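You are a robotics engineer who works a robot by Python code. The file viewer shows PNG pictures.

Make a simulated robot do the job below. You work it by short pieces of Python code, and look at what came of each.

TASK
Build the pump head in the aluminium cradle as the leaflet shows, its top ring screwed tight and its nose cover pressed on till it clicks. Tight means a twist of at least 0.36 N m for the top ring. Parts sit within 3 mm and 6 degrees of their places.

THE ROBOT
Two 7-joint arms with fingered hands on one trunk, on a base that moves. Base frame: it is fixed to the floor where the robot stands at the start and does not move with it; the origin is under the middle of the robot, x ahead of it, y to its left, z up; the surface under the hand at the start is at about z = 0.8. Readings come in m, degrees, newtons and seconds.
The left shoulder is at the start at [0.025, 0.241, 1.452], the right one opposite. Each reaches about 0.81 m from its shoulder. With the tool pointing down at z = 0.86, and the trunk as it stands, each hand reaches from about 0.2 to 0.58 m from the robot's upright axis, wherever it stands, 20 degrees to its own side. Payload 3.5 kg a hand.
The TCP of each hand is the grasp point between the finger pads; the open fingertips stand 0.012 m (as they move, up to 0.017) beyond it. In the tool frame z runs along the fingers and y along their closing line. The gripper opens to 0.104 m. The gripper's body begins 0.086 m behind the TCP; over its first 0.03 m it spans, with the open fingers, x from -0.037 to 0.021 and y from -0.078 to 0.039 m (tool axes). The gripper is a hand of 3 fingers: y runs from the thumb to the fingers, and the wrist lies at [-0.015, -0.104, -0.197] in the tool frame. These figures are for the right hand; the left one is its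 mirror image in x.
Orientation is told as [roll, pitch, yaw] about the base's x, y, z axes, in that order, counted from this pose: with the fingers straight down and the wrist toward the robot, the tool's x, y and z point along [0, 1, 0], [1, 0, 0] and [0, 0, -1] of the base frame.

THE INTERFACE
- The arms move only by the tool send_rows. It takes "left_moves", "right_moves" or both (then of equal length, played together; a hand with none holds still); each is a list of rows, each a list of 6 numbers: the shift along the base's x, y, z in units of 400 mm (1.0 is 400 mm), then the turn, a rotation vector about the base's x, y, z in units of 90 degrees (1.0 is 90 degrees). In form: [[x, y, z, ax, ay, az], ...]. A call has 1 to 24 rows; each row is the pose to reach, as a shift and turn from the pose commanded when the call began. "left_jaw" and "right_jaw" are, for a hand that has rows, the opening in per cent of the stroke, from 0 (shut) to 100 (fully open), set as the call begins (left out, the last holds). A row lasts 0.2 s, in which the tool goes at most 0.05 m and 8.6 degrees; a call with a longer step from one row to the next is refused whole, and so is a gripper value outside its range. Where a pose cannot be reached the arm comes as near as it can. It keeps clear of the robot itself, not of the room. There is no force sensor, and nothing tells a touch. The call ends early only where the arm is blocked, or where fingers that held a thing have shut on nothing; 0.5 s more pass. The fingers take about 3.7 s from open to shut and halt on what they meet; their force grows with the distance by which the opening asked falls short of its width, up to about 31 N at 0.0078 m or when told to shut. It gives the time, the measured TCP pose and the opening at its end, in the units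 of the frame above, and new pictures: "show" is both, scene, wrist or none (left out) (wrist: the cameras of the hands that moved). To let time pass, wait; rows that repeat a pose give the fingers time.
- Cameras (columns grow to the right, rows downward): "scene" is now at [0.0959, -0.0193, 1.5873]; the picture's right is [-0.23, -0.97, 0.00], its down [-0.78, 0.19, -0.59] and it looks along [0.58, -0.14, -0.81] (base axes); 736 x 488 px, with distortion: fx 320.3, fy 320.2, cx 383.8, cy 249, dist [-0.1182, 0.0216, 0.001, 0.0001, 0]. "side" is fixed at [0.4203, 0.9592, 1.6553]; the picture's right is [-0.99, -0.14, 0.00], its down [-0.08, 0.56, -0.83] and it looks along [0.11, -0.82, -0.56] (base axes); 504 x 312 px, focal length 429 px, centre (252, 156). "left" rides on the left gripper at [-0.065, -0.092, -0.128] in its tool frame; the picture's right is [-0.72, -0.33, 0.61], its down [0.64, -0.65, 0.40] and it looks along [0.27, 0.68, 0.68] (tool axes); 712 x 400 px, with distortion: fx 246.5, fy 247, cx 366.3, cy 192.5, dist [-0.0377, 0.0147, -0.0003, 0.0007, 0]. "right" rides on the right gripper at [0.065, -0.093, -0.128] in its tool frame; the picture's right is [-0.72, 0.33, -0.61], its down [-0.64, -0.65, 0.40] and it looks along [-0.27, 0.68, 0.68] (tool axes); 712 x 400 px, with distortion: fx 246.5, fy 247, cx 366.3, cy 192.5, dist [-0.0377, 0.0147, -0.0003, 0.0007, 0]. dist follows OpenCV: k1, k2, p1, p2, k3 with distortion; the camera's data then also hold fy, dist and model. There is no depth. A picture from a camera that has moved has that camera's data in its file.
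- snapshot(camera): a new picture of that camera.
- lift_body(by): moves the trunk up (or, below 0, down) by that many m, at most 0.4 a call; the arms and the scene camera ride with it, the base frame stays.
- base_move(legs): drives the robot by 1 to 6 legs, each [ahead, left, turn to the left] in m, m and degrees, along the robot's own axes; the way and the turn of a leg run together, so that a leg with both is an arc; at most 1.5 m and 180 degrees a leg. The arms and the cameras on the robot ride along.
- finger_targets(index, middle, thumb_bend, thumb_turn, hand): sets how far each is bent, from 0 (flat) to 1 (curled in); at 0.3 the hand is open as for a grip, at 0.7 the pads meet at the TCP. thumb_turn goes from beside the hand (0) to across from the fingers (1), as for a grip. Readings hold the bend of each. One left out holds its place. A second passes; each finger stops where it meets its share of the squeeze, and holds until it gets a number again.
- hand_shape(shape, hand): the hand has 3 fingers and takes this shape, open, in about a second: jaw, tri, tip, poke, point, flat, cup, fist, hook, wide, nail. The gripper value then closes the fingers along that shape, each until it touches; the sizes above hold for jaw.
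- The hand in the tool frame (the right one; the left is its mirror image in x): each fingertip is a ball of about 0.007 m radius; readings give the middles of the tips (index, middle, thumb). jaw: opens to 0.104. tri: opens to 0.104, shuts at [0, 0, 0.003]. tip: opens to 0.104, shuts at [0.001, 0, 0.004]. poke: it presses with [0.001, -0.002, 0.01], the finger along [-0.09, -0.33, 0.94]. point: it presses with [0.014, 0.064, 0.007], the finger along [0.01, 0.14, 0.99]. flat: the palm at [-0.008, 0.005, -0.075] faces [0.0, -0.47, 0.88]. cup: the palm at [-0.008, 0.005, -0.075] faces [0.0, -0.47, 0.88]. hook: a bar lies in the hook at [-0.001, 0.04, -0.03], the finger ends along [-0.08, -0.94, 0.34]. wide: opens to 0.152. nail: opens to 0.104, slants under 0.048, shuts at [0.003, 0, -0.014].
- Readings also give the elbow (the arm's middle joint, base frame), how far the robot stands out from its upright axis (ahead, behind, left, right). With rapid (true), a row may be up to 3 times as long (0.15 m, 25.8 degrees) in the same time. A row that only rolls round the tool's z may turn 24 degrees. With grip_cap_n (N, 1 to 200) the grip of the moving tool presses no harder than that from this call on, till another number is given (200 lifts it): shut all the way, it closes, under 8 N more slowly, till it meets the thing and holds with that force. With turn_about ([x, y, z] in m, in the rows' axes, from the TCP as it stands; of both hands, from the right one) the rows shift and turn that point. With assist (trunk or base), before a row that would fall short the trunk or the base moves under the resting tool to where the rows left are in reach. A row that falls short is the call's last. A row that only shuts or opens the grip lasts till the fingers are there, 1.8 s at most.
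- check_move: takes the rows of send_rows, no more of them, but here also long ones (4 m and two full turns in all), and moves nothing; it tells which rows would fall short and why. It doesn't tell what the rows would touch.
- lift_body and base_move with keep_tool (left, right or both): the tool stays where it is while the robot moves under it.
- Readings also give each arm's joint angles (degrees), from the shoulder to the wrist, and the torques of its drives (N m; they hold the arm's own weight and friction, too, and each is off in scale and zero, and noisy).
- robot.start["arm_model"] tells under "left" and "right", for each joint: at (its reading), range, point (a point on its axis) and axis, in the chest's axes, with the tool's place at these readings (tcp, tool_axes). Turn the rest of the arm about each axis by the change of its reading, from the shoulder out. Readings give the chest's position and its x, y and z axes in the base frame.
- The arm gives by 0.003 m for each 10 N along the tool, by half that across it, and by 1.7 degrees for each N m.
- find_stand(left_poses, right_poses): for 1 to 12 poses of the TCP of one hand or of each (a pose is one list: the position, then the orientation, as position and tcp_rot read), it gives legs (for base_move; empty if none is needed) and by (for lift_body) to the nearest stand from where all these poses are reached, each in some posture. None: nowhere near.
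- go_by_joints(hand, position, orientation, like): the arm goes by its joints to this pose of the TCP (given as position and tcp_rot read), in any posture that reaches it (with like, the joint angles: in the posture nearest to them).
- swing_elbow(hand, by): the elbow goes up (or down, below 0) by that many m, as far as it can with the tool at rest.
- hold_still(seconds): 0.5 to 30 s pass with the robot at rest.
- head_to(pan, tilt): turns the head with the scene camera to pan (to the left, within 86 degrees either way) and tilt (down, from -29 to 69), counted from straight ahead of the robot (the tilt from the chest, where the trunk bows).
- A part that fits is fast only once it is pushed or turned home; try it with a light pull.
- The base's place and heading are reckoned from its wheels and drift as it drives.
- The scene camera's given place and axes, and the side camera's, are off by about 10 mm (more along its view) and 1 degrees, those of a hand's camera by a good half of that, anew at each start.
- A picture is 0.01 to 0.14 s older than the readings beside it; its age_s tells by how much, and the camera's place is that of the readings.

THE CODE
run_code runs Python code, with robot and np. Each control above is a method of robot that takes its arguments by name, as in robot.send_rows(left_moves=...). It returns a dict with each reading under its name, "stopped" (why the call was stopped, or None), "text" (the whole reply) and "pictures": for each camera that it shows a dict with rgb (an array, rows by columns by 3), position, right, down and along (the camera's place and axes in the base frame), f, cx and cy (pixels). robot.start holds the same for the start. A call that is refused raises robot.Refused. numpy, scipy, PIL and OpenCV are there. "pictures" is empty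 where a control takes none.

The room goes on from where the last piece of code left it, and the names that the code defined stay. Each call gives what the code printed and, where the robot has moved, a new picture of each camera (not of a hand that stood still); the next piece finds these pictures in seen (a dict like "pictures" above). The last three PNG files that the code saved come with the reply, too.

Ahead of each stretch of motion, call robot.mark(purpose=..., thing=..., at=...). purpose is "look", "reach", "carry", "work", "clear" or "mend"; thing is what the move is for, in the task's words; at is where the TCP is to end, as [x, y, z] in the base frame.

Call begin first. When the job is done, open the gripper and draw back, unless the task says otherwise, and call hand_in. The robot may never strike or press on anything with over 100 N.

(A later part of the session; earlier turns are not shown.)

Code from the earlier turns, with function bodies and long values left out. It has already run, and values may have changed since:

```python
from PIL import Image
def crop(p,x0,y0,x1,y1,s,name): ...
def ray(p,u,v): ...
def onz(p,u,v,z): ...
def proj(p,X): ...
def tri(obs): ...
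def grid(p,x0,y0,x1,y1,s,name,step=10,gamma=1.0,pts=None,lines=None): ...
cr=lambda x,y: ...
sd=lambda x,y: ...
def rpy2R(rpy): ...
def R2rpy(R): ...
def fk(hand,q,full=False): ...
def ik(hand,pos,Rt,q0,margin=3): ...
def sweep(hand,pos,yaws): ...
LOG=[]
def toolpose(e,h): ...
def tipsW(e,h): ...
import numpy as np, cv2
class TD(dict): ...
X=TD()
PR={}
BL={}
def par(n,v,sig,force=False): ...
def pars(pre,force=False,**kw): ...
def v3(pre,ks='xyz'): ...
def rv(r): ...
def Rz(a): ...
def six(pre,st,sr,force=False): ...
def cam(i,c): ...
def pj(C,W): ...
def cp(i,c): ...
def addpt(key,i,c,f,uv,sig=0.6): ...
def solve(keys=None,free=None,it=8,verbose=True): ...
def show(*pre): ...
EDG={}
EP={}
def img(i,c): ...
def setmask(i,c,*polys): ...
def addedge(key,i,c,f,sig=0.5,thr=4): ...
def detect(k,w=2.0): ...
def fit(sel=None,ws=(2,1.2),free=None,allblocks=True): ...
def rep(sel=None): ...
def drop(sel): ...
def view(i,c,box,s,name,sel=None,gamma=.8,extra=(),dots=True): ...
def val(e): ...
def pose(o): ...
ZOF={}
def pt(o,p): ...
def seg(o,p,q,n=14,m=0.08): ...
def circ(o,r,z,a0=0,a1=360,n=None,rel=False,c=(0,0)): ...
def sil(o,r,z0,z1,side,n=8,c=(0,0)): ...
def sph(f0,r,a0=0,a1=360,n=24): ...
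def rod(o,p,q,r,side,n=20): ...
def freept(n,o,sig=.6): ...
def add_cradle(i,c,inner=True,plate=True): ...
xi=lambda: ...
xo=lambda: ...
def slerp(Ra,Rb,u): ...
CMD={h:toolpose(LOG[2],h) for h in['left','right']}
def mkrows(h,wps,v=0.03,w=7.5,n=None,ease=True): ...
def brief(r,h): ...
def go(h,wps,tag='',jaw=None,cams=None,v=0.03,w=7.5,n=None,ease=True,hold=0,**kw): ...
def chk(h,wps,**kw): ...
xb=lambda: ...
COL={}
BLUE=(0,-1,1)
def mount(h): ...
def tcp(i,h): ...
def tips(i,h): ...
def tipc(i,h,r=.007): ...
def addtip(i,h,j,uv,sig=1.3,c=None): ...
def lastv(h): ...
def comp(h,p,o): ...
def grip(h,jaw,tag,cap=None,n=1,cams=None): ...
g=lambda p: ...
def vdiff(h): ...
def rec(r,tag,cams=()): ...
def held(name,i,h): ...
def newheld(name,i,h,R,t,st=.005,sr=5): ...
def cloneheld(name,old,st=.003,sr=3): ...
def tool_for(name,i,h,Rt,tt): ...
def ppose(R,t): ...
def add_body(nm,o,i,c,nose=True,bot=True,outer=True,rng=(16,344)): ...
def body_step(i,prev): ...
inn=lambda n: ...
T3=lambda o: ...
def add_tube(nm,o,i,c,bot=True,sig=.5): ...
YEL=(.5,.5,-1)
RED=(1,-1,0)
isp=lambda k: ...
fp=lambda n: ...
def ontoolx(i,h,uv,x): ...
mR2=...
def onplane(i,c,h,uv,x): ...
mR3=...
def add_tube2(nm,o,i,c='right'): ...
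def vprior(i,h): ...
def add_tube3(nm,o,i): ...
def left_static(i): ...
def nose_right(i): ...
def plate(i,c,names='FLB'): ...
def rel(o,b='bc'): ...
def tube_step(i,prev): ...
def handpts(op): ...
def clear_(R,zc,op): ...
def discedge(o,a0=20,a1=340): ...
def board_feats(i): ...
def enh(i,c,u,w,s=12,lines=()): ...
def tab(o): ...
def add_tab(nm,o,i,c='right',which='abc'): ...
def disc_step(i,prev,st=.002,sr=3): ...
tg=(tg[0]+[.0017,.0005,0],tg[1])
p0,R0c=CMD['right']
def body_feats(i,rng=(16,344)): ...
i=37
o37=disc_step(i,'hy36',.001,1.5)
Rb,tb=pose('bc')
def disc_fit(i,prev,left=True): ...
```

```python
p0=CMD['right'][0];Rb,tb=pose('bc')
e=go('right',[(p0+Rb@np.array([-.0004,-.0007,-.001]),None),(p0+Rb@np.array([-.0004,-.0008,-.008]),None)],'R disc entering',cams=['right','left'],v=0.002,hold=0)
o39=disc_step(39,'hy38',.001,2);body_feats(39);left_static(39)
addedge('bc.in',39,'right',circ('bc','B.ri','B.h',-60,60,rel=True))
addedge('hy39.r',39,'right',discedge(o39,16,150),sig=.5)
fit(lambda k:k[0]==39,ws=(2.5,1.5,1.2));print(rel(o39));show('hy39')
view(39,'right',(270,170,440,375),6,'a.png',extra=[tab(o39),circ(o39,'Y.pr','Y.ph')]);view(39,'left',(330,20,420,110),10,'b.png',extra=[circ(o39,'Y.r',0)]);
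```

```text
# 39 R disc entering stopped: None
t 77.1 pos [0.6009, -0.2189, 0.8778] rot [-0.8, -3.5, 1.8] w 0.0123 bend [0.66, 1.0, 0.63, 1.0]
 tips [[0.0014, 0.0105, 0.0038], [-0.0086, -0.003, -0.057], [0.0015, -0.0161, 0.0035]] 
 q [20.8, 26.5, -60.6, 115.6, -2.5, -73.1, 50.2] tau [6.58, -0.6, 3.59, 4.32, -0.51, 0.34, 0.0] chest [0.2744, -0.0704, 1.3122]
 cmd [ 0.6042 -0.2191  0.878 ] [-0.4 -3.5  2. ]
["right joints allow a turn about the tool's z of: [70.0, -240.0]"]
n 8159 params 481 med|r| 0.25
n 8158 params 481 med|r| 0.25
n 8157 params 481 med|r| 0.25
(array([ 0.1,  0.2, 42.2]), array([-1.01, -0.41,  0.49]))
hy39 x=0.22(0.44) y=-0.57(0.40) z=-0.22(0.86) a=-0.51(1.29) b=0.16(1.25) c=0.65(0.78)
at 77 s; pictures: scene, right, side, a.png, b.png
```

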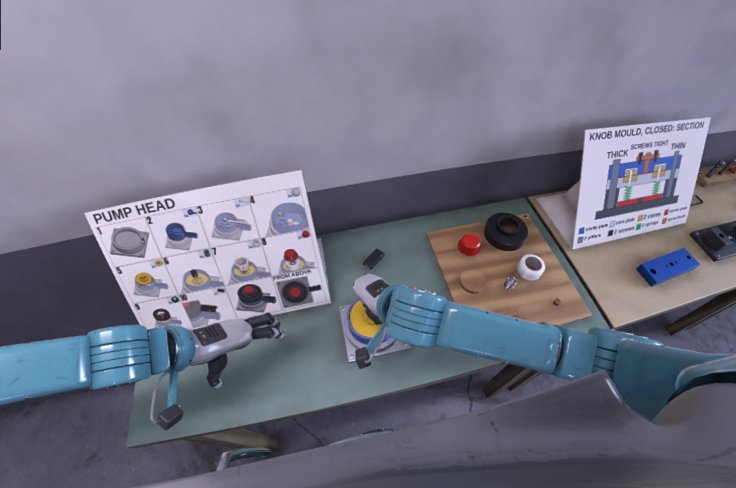

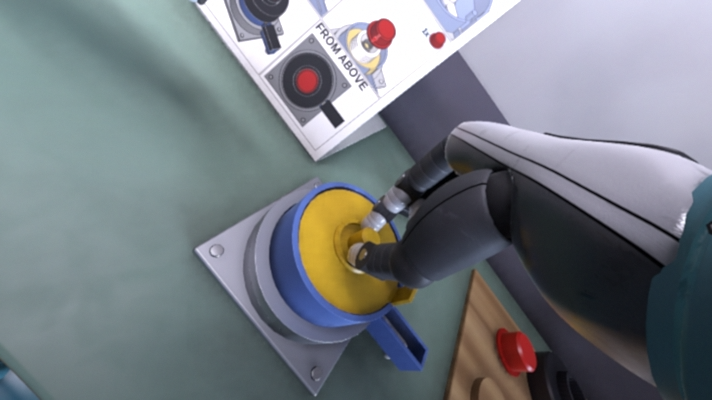

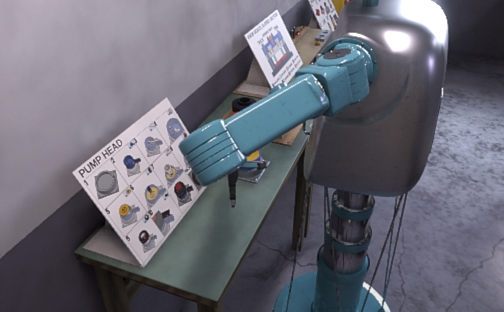

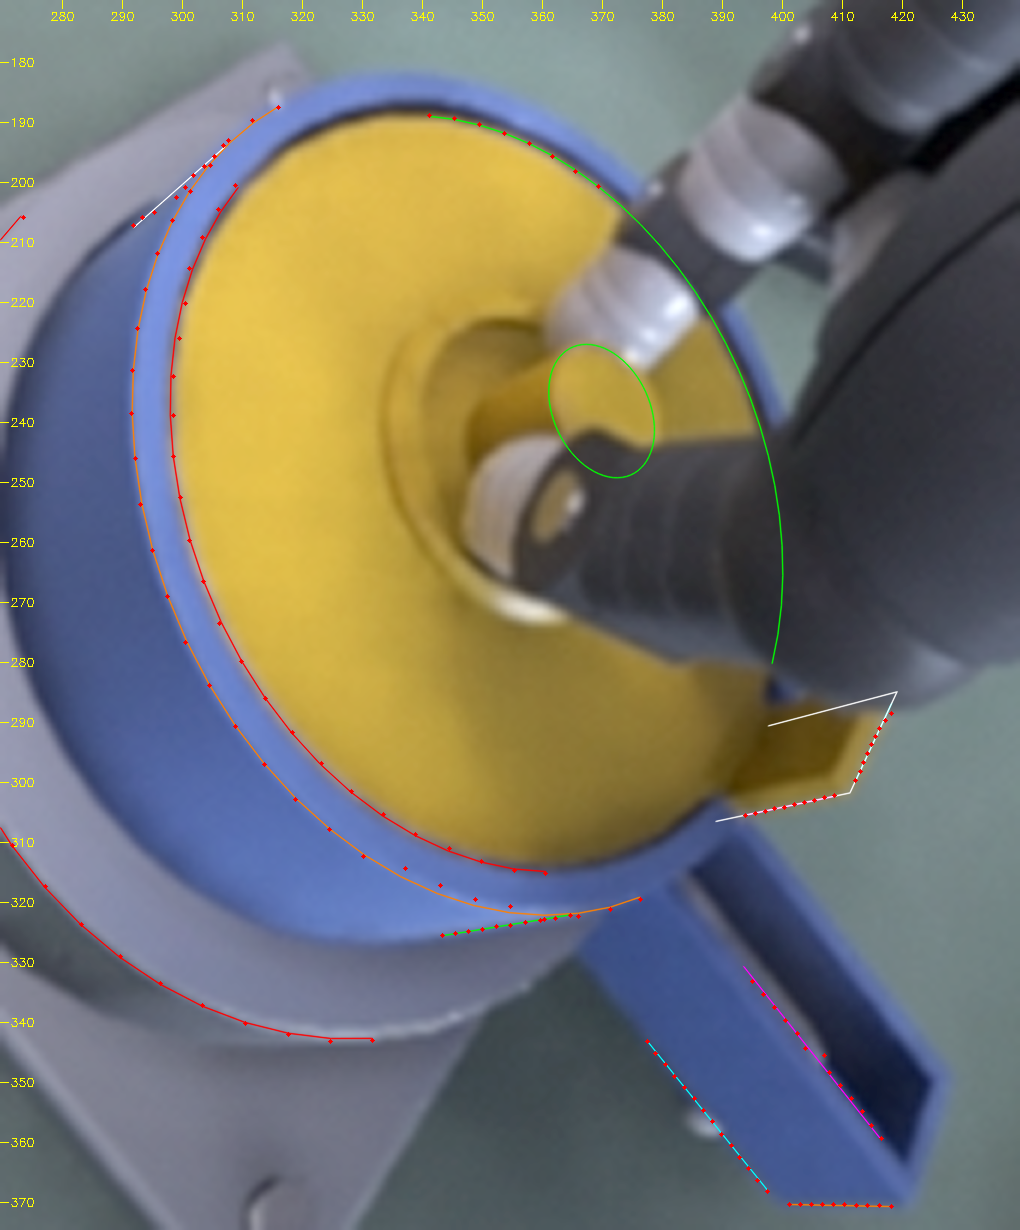

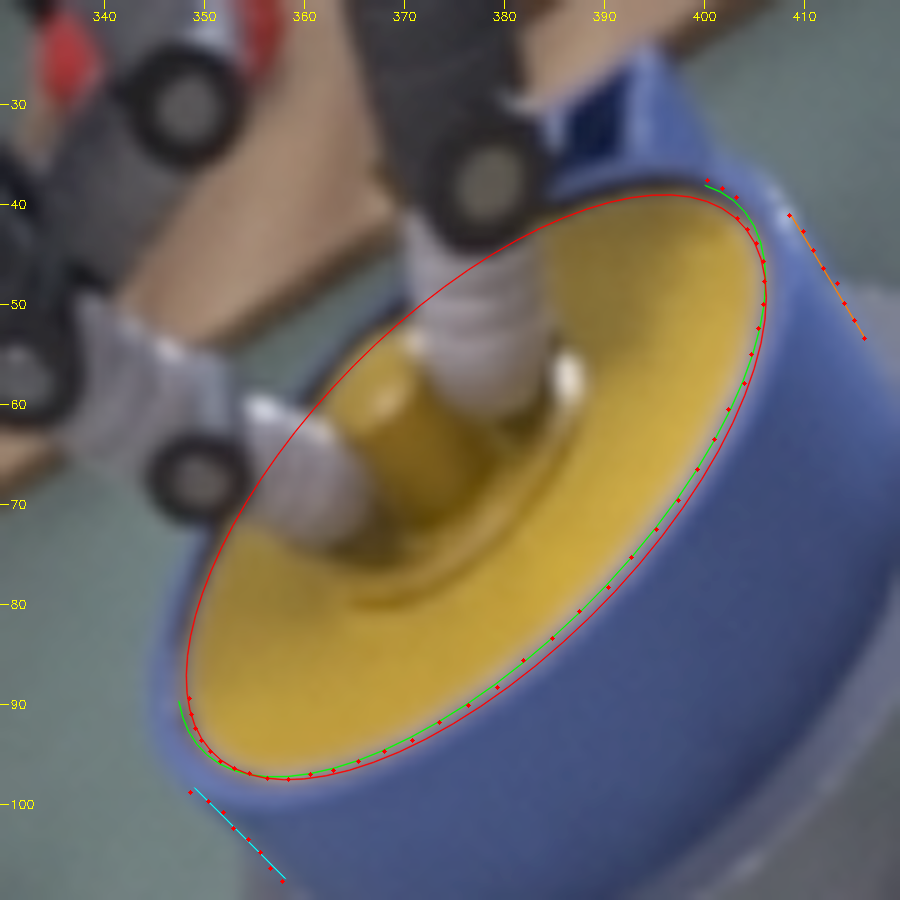

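```python
drop(lambda k:k[0]==39 and k[2] in('bc.in','bc.inL'))
p0=CMD['right'][0]
e=go('right',[(p0+[0,0,-.0175],None)],'R disc down',cams=['right','left'],v=0.004,hold=1)
o40=disc_step(40,'hy39',.001,2);body_feats(40);left_static(40);drop(lambda k:k[0]==40 and k[2] in('bc.inL','hy40.taba'))
addedge('bc.in',40,'right',circ('bc','B.ri','B.h',30,130));addedge('bc.top2',40,'right',circ('bc','B.ro','B.h',30,130))
addedge('hy40.r',40,'right',discedge(o40,16,130),sig=.5);addedge('hy40.r',40,'left',discedge(o40,-65,-25),sig=.5);COL[40,'left','hy40.r']=YEL
fit(lambda k:k[0]==40,ws=(2.5,1.5,1.2));print(rel(o40));show('hy40')
view(40,'right',(280,160,450,375),6,'a.png',extra=[tab(o40),circ(o40,'Y.pr','Y.ph')]);view(40,'left',(330,20,420,110),10,'b.png',extra=[circ(o40,'Y.r',0)]);
```

```text
# 40 R disc down stopped: None
t 78.6 pos [0.6028, -0.2184, 0.8616] rot [-0.8, -3.5, 1.8] w 0.0128 bend [0.66, 1.0, 0.63, 1.0]
 tips [[0.0014, 0.0105, 0.0038], [-0.0086, -0.003, -0.057], [0.0015, -0.0161, 0.0035]] 
 q [19.8, 26.2, -60.9, 112.7, -3.8, -70.1, 50.7] tau [6.3, 0.76, 3.08, 4.84, -0.26, 0.24, 0.09] chest [0.2744, -0.0704, 1.3122]
 cmd [ 0.6042 -0.2191  0.8605] [-0.4 -3.5  2. ]
["right joints allow a turn about the tool's z of: [70.0, -240.0]"]
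n 8271 params 499 med|r| 0.24
n 8272 params 499 med|r| 0.24
n 8269 params 499 med|r| 0.24
(array([ 0.1,  0.6, 25.3]), array([-1.27, -0.64,  0.95]))
hy40 x=-0.07(0.44) y=0.15(0.53) z=0.06(0.74) a=0.03(1.34) b=0.59(1.37) c=-0.04(1.46)
at 79 s; pictures: scene, right, side, a.png, b.png
```

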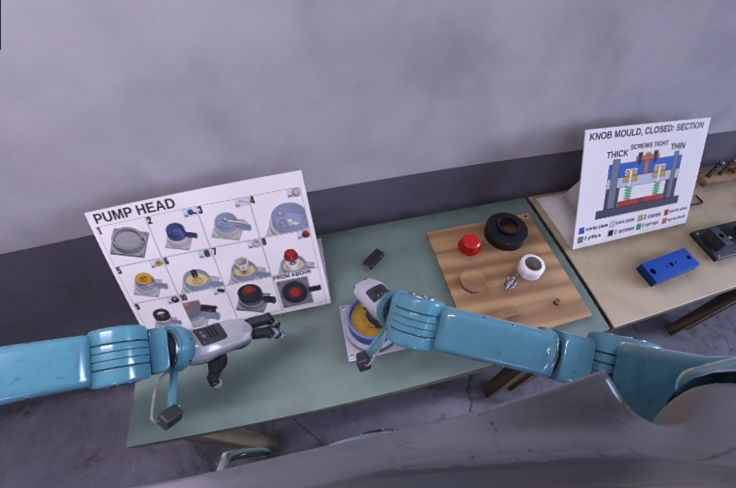

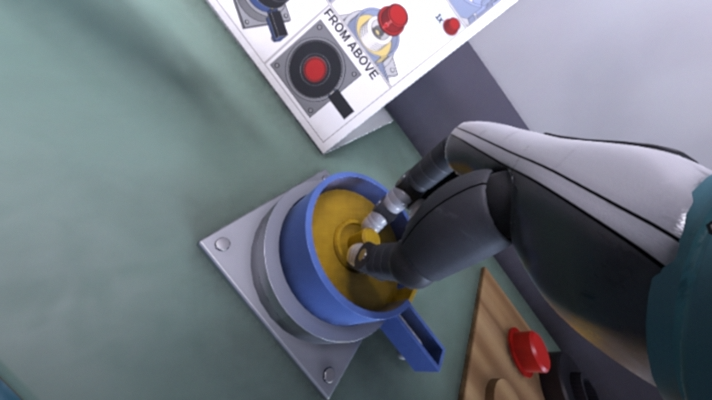

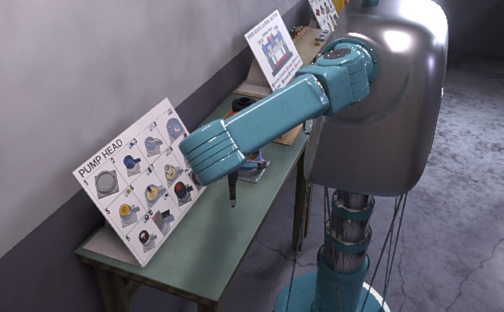

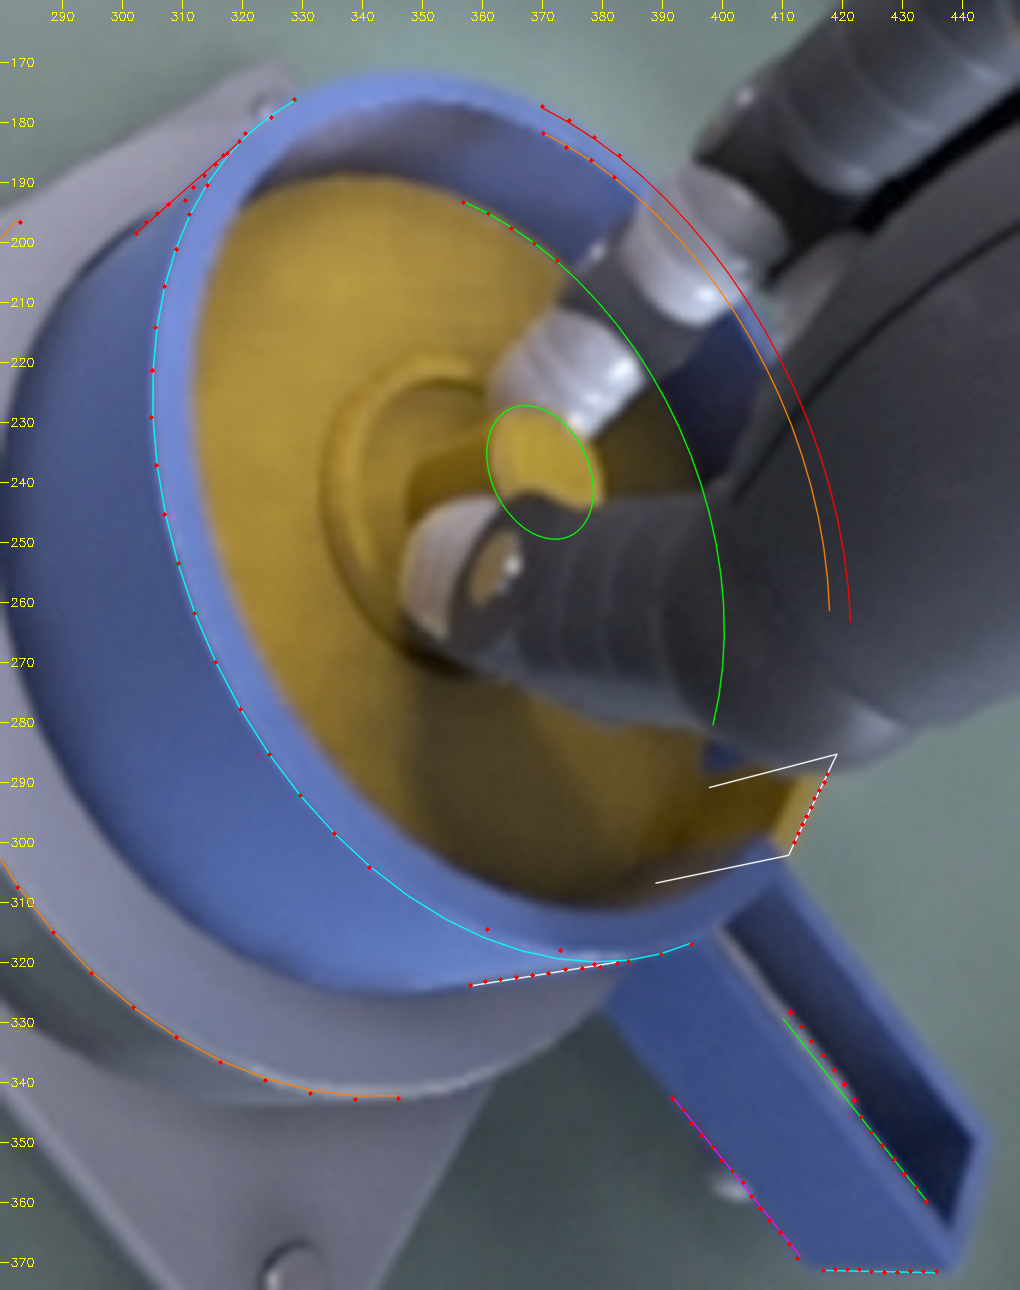

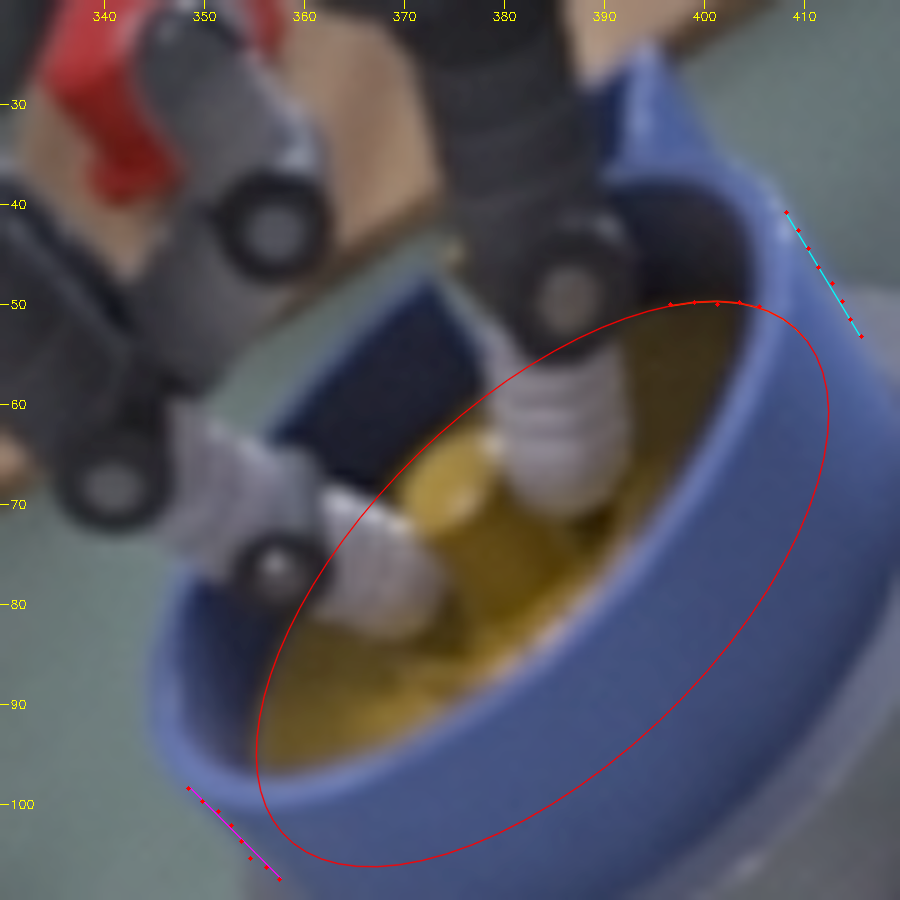

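```python
robot.mark(purpose='clear',thing='yellow disc',at=[0.603,-0.219,0.89])
e=grip('right',24,'R release disc',cams=[])
p0=CMD['right'][0]
e=go('right',[(p0+[0,0,.028],None)],'R out',cams=['right','left'],v=0.02)
i=len(LOG)-1;print(i)
Rb,tb=pose('bc')
pars('ys',x=(tb[0],.001),y=(tb[1],.001),z=(tb[2]+.0245,.003),c=(X['bc.c'],.03),a=(0,.03),b=(0,.03))
setmask(i,'right',mR3);body_feats(i);left_static(i);drop(lambda k:k[0]==i and k[2]=='bc.inL')
addedge('bc.in',i,'right',circ('bc','B.ri','B.h',30,130));addedge('bc.top2',i,'right',circ('bc','B.ro','B.h',30,130))
addedge('ys.r',i,'right',discedge('ys',16,150),sig=.5);addedge('ys.r',i,'left',discedge('ys',-65,-20),sig=.5);addedge('ys.r2',i,'left',discedge('ys',30,90),sig=.5)
for k in EDG:
    if k[2].startswith('ys.r'): COL[k]=YEL
fit(lambda k:k[0]==i,ws=(2.5,1.5,1.2));print(rel('ys'))
view(i,'right',(270,170,440,375),5,'a.png',extra=[tab('ys'),circ('ys','Y.pr','Y.ph')]);view(i,'left',(330,20,420,110),9,'b.png',extra=[tab('ys'),circ('ys','Y.pr','Y.ph')]);
pars('sp',x=(.5358,.004),y=(-.5422,.004));ZOF['sp']='bd.z';pars('P',ro=(.0112,.002),ri=(.009,.002),h=(.026,.004))
def add_spring(nm,o,i,c='right'):
    addedge(nm+'.top',i,c,circ(o,'P.ro','P.h',95,265,14,rel=True));addedge(nm+'.bot',i,c,circ(o,'P.ro',0,-80,80,14,rel=True))
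    for s_ in(-1,1): addedge(nm+'.s%d'%s_,i,c,sil(o,'P.ro',0,'P.h',s_,10))
for j in(2,25,26,33,34,36): add_spring('sp','sp',j)
for k in EDG:
    if k[2].startswith('sp.'): COL[k]=(1,0,-1)
fit(lambda k:k[2].startswith('sp.'),ws=(4,2.5),free=lambda n:n[:2] in('sp','P.'));fit(lambda k:k[2].startswith('sp.'),ws=(1.5,));show('sp','P')
ims=[]
for j in(2,26,34):
    u=pj(cam(j,'right'),pt('sp',(0,0,.014))())[0].astype(int);ims.append(view(j,'right',(u[0]-36,u[1]-36,u[0]+36,u[1]+36),7,'c.png',extra=[circ('sp','P.ri','P.h')]))
Image.fromarray(np.hstack(ims)).save('c.png')
```

```text
# 41 R release disc stopped: None
t 80.1 pos [0.6025, -0.2184, 0.8614] rot [-0.8, -3.5, 1.8] w 0.0252 bend [0.59, 0.94, 0.6, 1.0]
 tips [[0.0, 0.0205, 0.0041], [-0.009, -0.0043, -0.047], [0.0004, -0.0192, 0.0028]] 
 q [19.8, 26.2, -61.0, 112.7, -3.9, -70.1, 50.8] tau [6.9, -0.3, 3.63, 4.74, -0.4, 0.28, -0.01] chest [0.2744, -0.0704, 1.3122]
 cmd [ 0.6042 -0.2191  0.8605] [-0.4 -3.5  2. ]
["right joints allow a turn about the tool's z of: [70.0, -240.0]"]
# 42 R out stopped: None
t 81.1 pos [0.6022, -0.2203, 0.8895] rot [-0.8, -3.5, 1.8] w 0.0254 bend [0.59, 0.93, 0.6, 1.0]
 tips [[0.0, 0.0205, 0.0041], [-0.0088, -0.004, -0.048], [0.0004, -0.0192, 0.0028]] 
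 q [20.9, 26.6, -59.7, 117.5, -1.8, -74.9, 49.3] tau [7.19, 0.18, 3.59, 4.78, -0.32, 0.23, -0.08] chest [0.2744, -0.0704, 1.3122]
 cmd [ 0.6042 -0.2191  0.8885] [-0.4 -3.5  2. ]
["right joints allow a turn about the tool's z of: [70.0, -240.0]"]
42
n 8474 params 517 med|r| 0.24
n 8474 params 517 med|r| 0.24
n 8473 params 517 med|r| 0.24
(array([ 0.6, -0.2, 25. ]), array([ 0.1 ,  0.17, -0.1 ]))
n 280 params 4 med|r| 0.68
n 278 params 4 med|r| 0.65
n 8735 params 521 med|r| 0.25
sp x=536.68(0.25) y=-542.98(0.22)
P ro=10.83(0.04) ri=9.00(0.00) h=25.33(0.22)
at 81 s; pictures: scene, right, side, a.png, b.png, c.png
```

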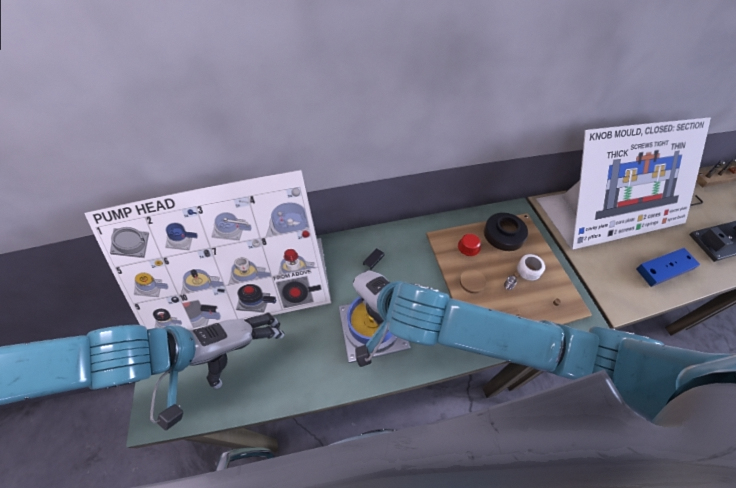

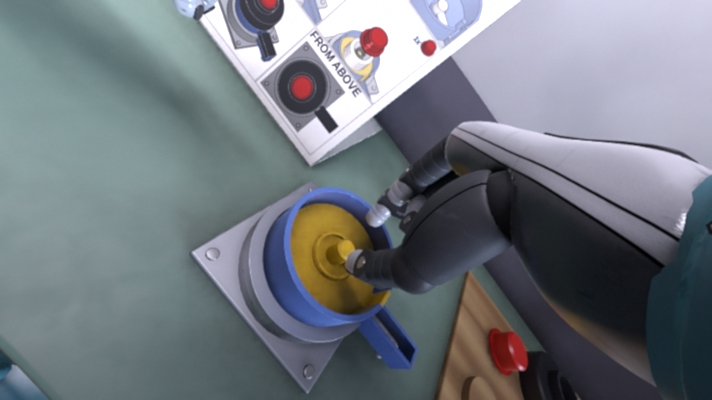

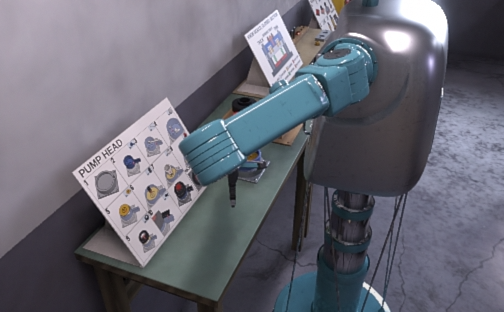

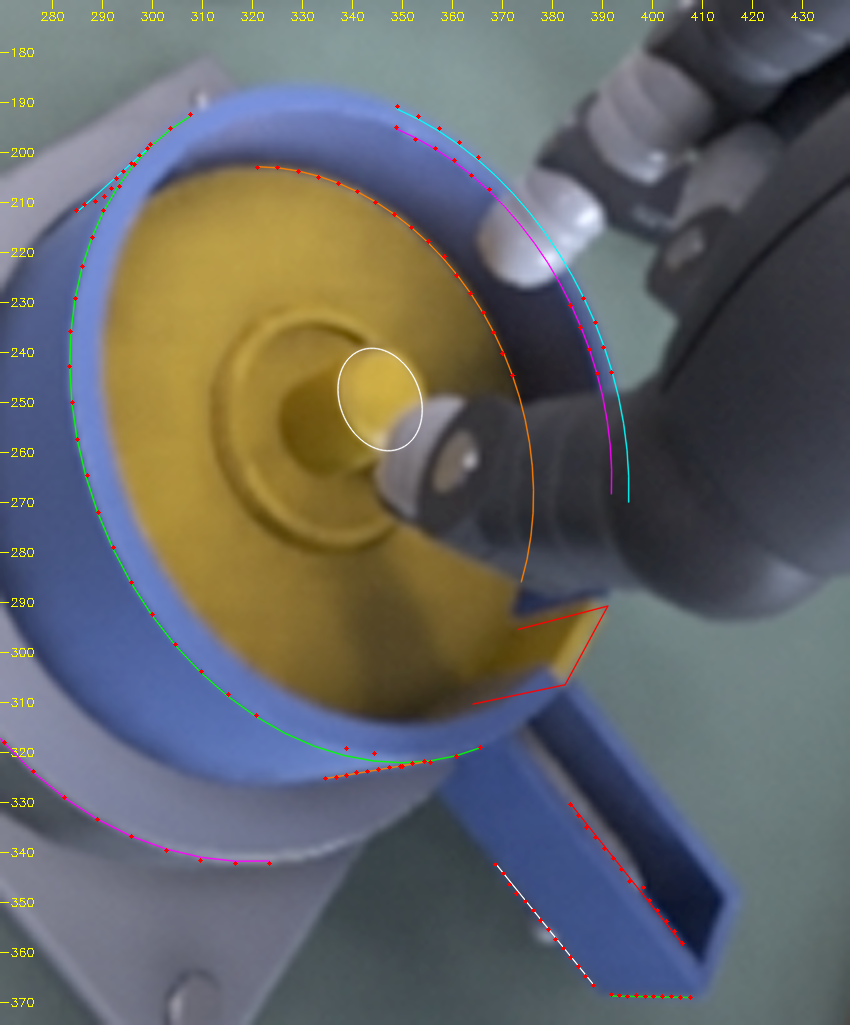

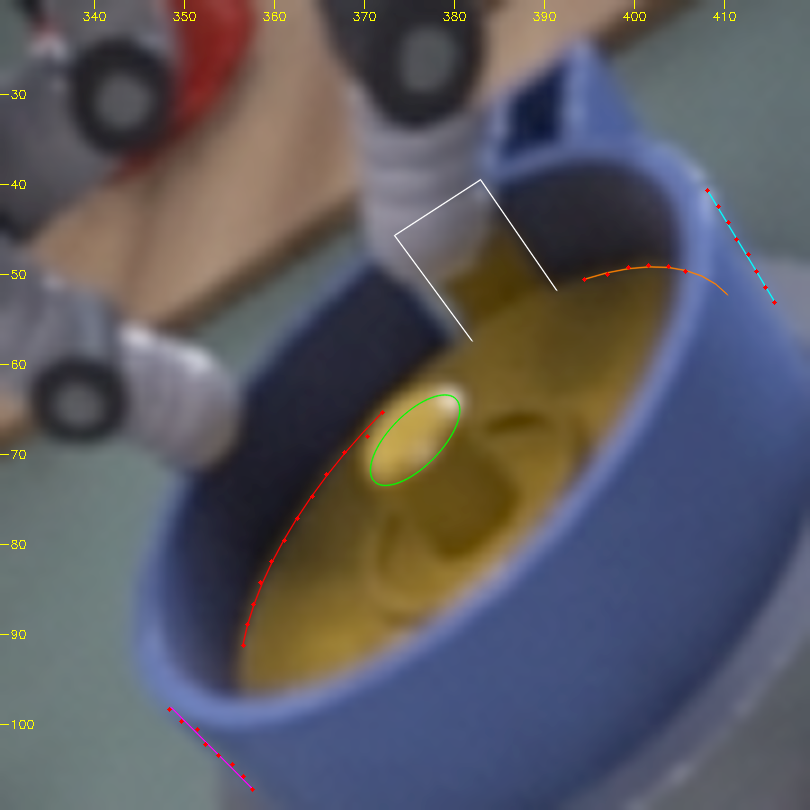

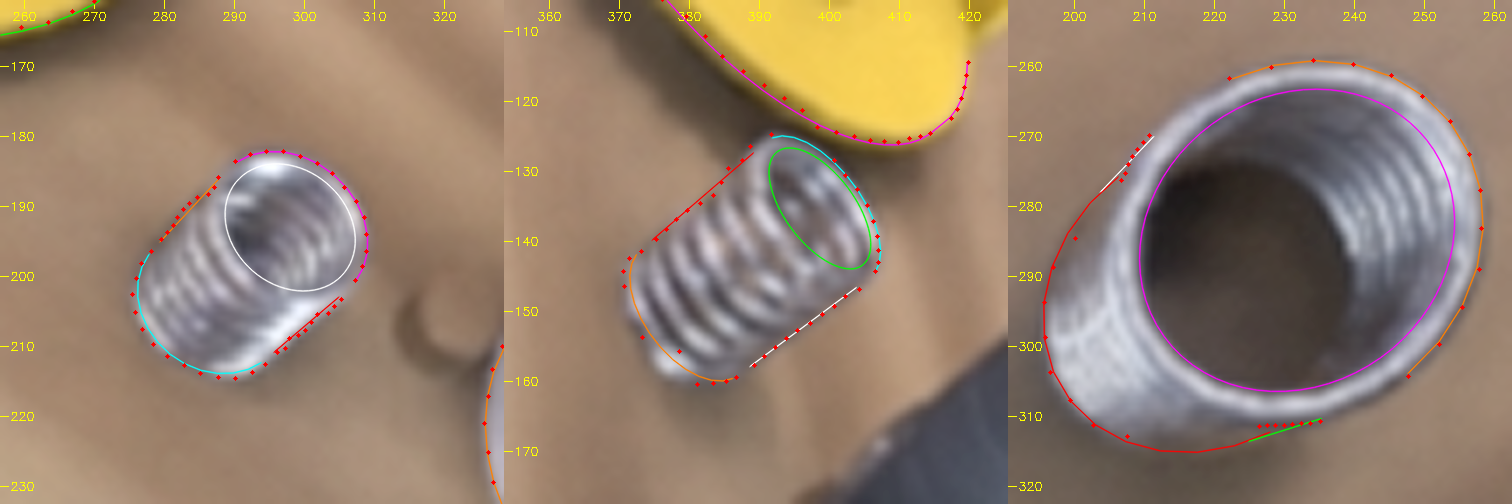

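```python
Rg=rpy2R([0,0,0]);pg=np.array([X['sp.x'],X['sp.y'],X['bd.z']+.0235])-Rg@np.array([.0003,-.001,0])
robot.mark(purpose='reach',thing='spring',at=list(map(float,pg)))
e=go('right',[([.585,-.30,.897],None),(pg+[.008,.03,.04],Rg),(pg+[.0015,0,.018],Rg)],'R above spring',jaw=36,v=0.04,cams=['right','scene','left'],hold=1)
i=len(LOG)-1;setmask(i,'right',mR2);add_spring('sp','sp',i)
for k in EDG:
    if k[2].startswith('sp.'): COL[k]=(1,0,-1)
addedge('re.bot',i,'right',circ('re','E.rf',0,-85,0,10,rel=True));COL[i,'right','re.bot']=RED
addedge('bc.nbot',i,'right',seg('bc',(.065,'-B.nw',0),(.106,'-B.nw',0),20,0));addedge('bc.ne0',i,'right',seg('bc',('B.L',-.007,0),('B.L',.007,0),8,0))
fit(lambda k:k[0]==i,ws=(3,1.5,1.2));p,R=tcp(i,'right');print(R.T@(pt('sp',(0,0,'P.h'))()-p));show('sp','v%dright'%i)
view(i,'right',(310,190,420,300),9,'a.png');view(i,'scene',(335,280,435,365),10,'b.png',extra=[tab('ys'),circ('ys','Y.pr','Y.ph')]);view(i,'left',(330,20,420,110),9,'c.png',extra=[tab('ys'),circ('ys','Y.pr','Y.ph'),circ('bc','B.ri','B.h')]);
```

```text
# 43 R above spring stopped: None
t 83.5 pos [0.5377, -0.5422, 0.8525] rot [-0.2, 0.0, 0.0] w 0.0358 bend [0.55, 0.93, 0.56, 1.0]
 tips [[-0.0004, 0.025, 0.003], [-0.0088, -0.004, -0.048], [-0.0003, -0.0262, 0.0032]] 
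 q [17.2, 72.4, -52.4, 101.2, 40.1, -24.3, 31.8] tau [5.59, 9.46, 5.54, 1.57, -0.15, 0.41, 0.07] chest [0.2744, -0.0705, 1.3121]
 cmd [ 0.5392 -0.5433  0.8523] [0. 0. 0.]
["right joints allow a turn about the tool's z of: [120.0, 0.0]"]
n 8784 params 527 med|r| 0.25
n 8789 params 527 med|r| 0.25
n 8789 params 527 med|r| 0.25
[-0.0001 -0.0013  0.0159]
sp x=536.63(0.24) y=-542.90(0.21)
v43right x=0.08(0.28) y=0.52(0.28) z=1.58(0.26) a=0.02(0.05) b=-0.07(0.05) c=0.04(0.05)
at 84 s; pictures: scene, right, side, a.png, b.png, c.png
```

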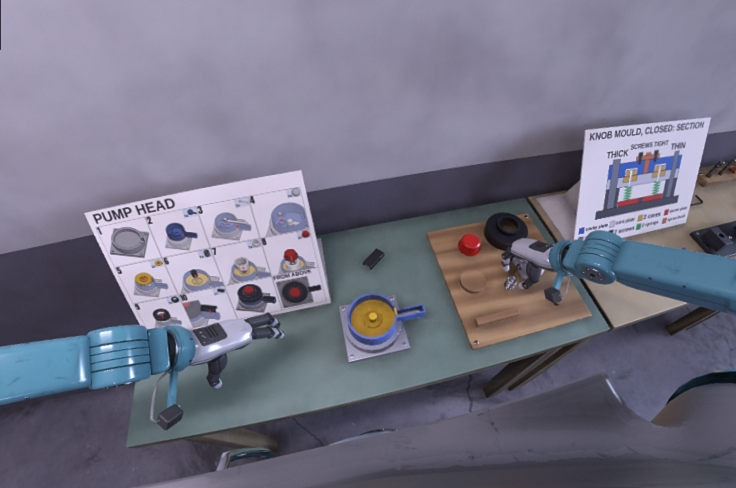

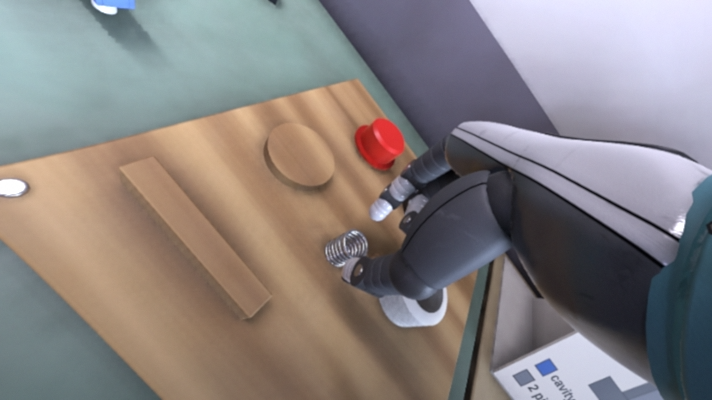

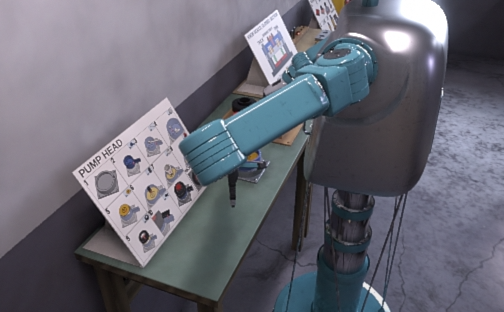

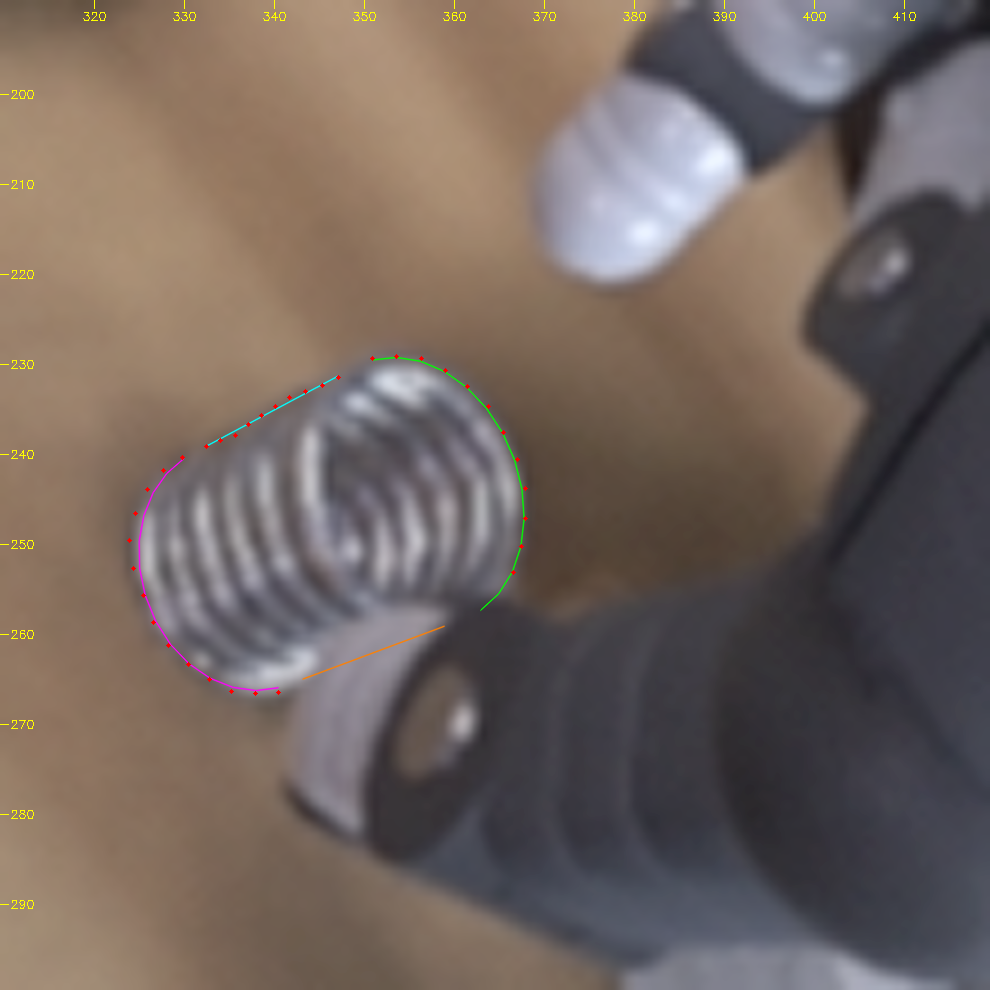

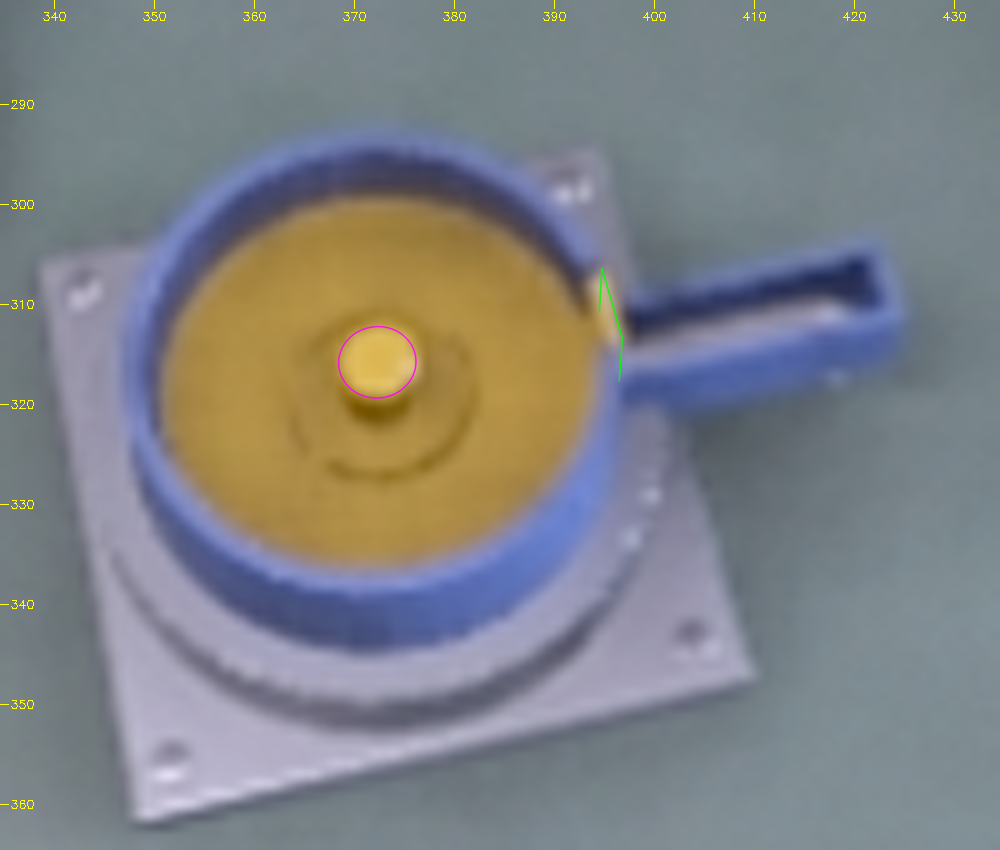

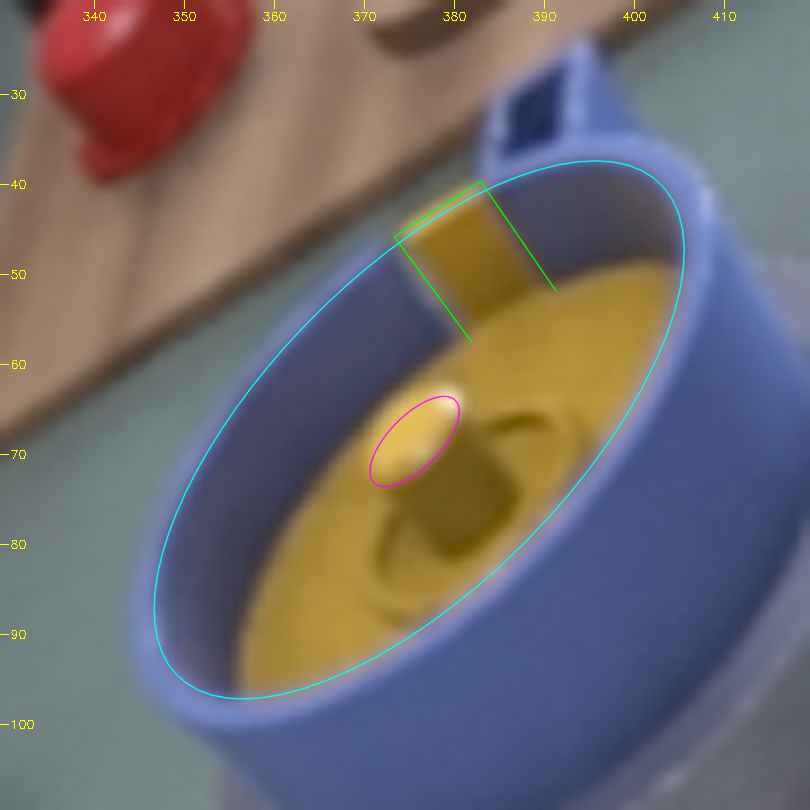

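```python
p0=CMD['right'][0]
e=go('right',[(p0+R@np.array([-.0004,-.0002,.0192]),None)],'R at spring',v=0.007,cams=['right'],hold=1)
i=len(LOG)-1;setmask(i,'right',mR2);add_spring('sp','sp',i)
for k in EDG:
    if k[2].startswith('sp.'): COL[k]=(1,0,-1)
fit(lambda k:k[0]==i,ws=(3,1.5));p,R=tcp(i,'right');d=R.T@(pt('sp',(0,0,'P.h'))()-p);print(d);rep(lambda k:k[0]==i)
def nfound(i,pre): return sum(int((np.abs(BL[k]()*BL[k].sg)<.8).sum()) for k in EP if k[0]==i and k[2].startswith(pre))
view(i,'right',(310,190,420,300),9,'a.png',extra=tipc(i,'right'))
if nfound(i,'sp.')>22 and abs(d[0]-.0003)<.0013 and abs(d[1]+.001)<.002:
    e=grip('right',0,'R grip spring',cap=7,cams=['right','scene']);i=len(LOG)-1
    view(i,'right',(310,190,420,300),9,'b.png',extra=[EDG[k][0] for k in EDG if k[0]==i-1]);
```

```text
# 44 R at spring stopped: None
t 84.6 pos [0.5362, -0.5426, 0.8345] rot [-0.2, 0.1, -0.1] w 0.0358 bend [0.55, 0.93, 0.56, 1.0]
 tips [[-0.0004, 0.025, 0.003], [-0.0088, -0.004, -0.048], [-0.0003, -0.0262, 0.0032]] 
 q [16.8, 69.8, -53.0, 97.7, 39.1, -22.8, 30.8] tau [5.86, 8.41, 5.21, 1.55, -0.13, 0.48, 0.0] chest [0.2744, -0.0704, 1.3121]
 cmd [ 0.539  -0.5437  0.8331] [0. 0. 0.]
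["right joints allow a turn about the tool's z of: [220.0, 0.0]"]
n 8822 params 533 med|r| 0.25
n 8820 params 533 med|r| 0.25
[ 0.     -0.0009 -0.0022]
(44, 'right', 'sp.top') 10 mean -0.29 rms 0.31
(44, 'right', 'sp.bot') 11 mean -0.30 rms 0.38
(44, 'right', 'sp.s-1') 10 mean -0.07 rms 0.29
# 45 R grip spring stopped: None
t 86.2 pos [0.5361, -0.5427, 0.8345] rot [-0.3, 0.1, -0.1] w 0.0158 bend [0.64, 0.96, 0.62, 1.0]
 tips [[0.0011, 0.0137, 0.0039], [-0.0091, -0.0042, -0.0526], [0.0005, -0.0178, 0.0024]] 
 q [16.8, 69.8, -53.0, 97.7, 39.0, -22.8, 30.8] tau [5.92, 8.67, 5.2, 2.19, -0.06, 0.36, 0.01] chest [0.2744, -0.0704, 1.3121]
 cmd [ 0.539  -0.5437  0.8331] [0. 0. 0.]
["right joints allow a turn about the tool's z of: [220.0, 0.0]"]
at 86 s; pictures: scene, right, side, a.png, b.png
```

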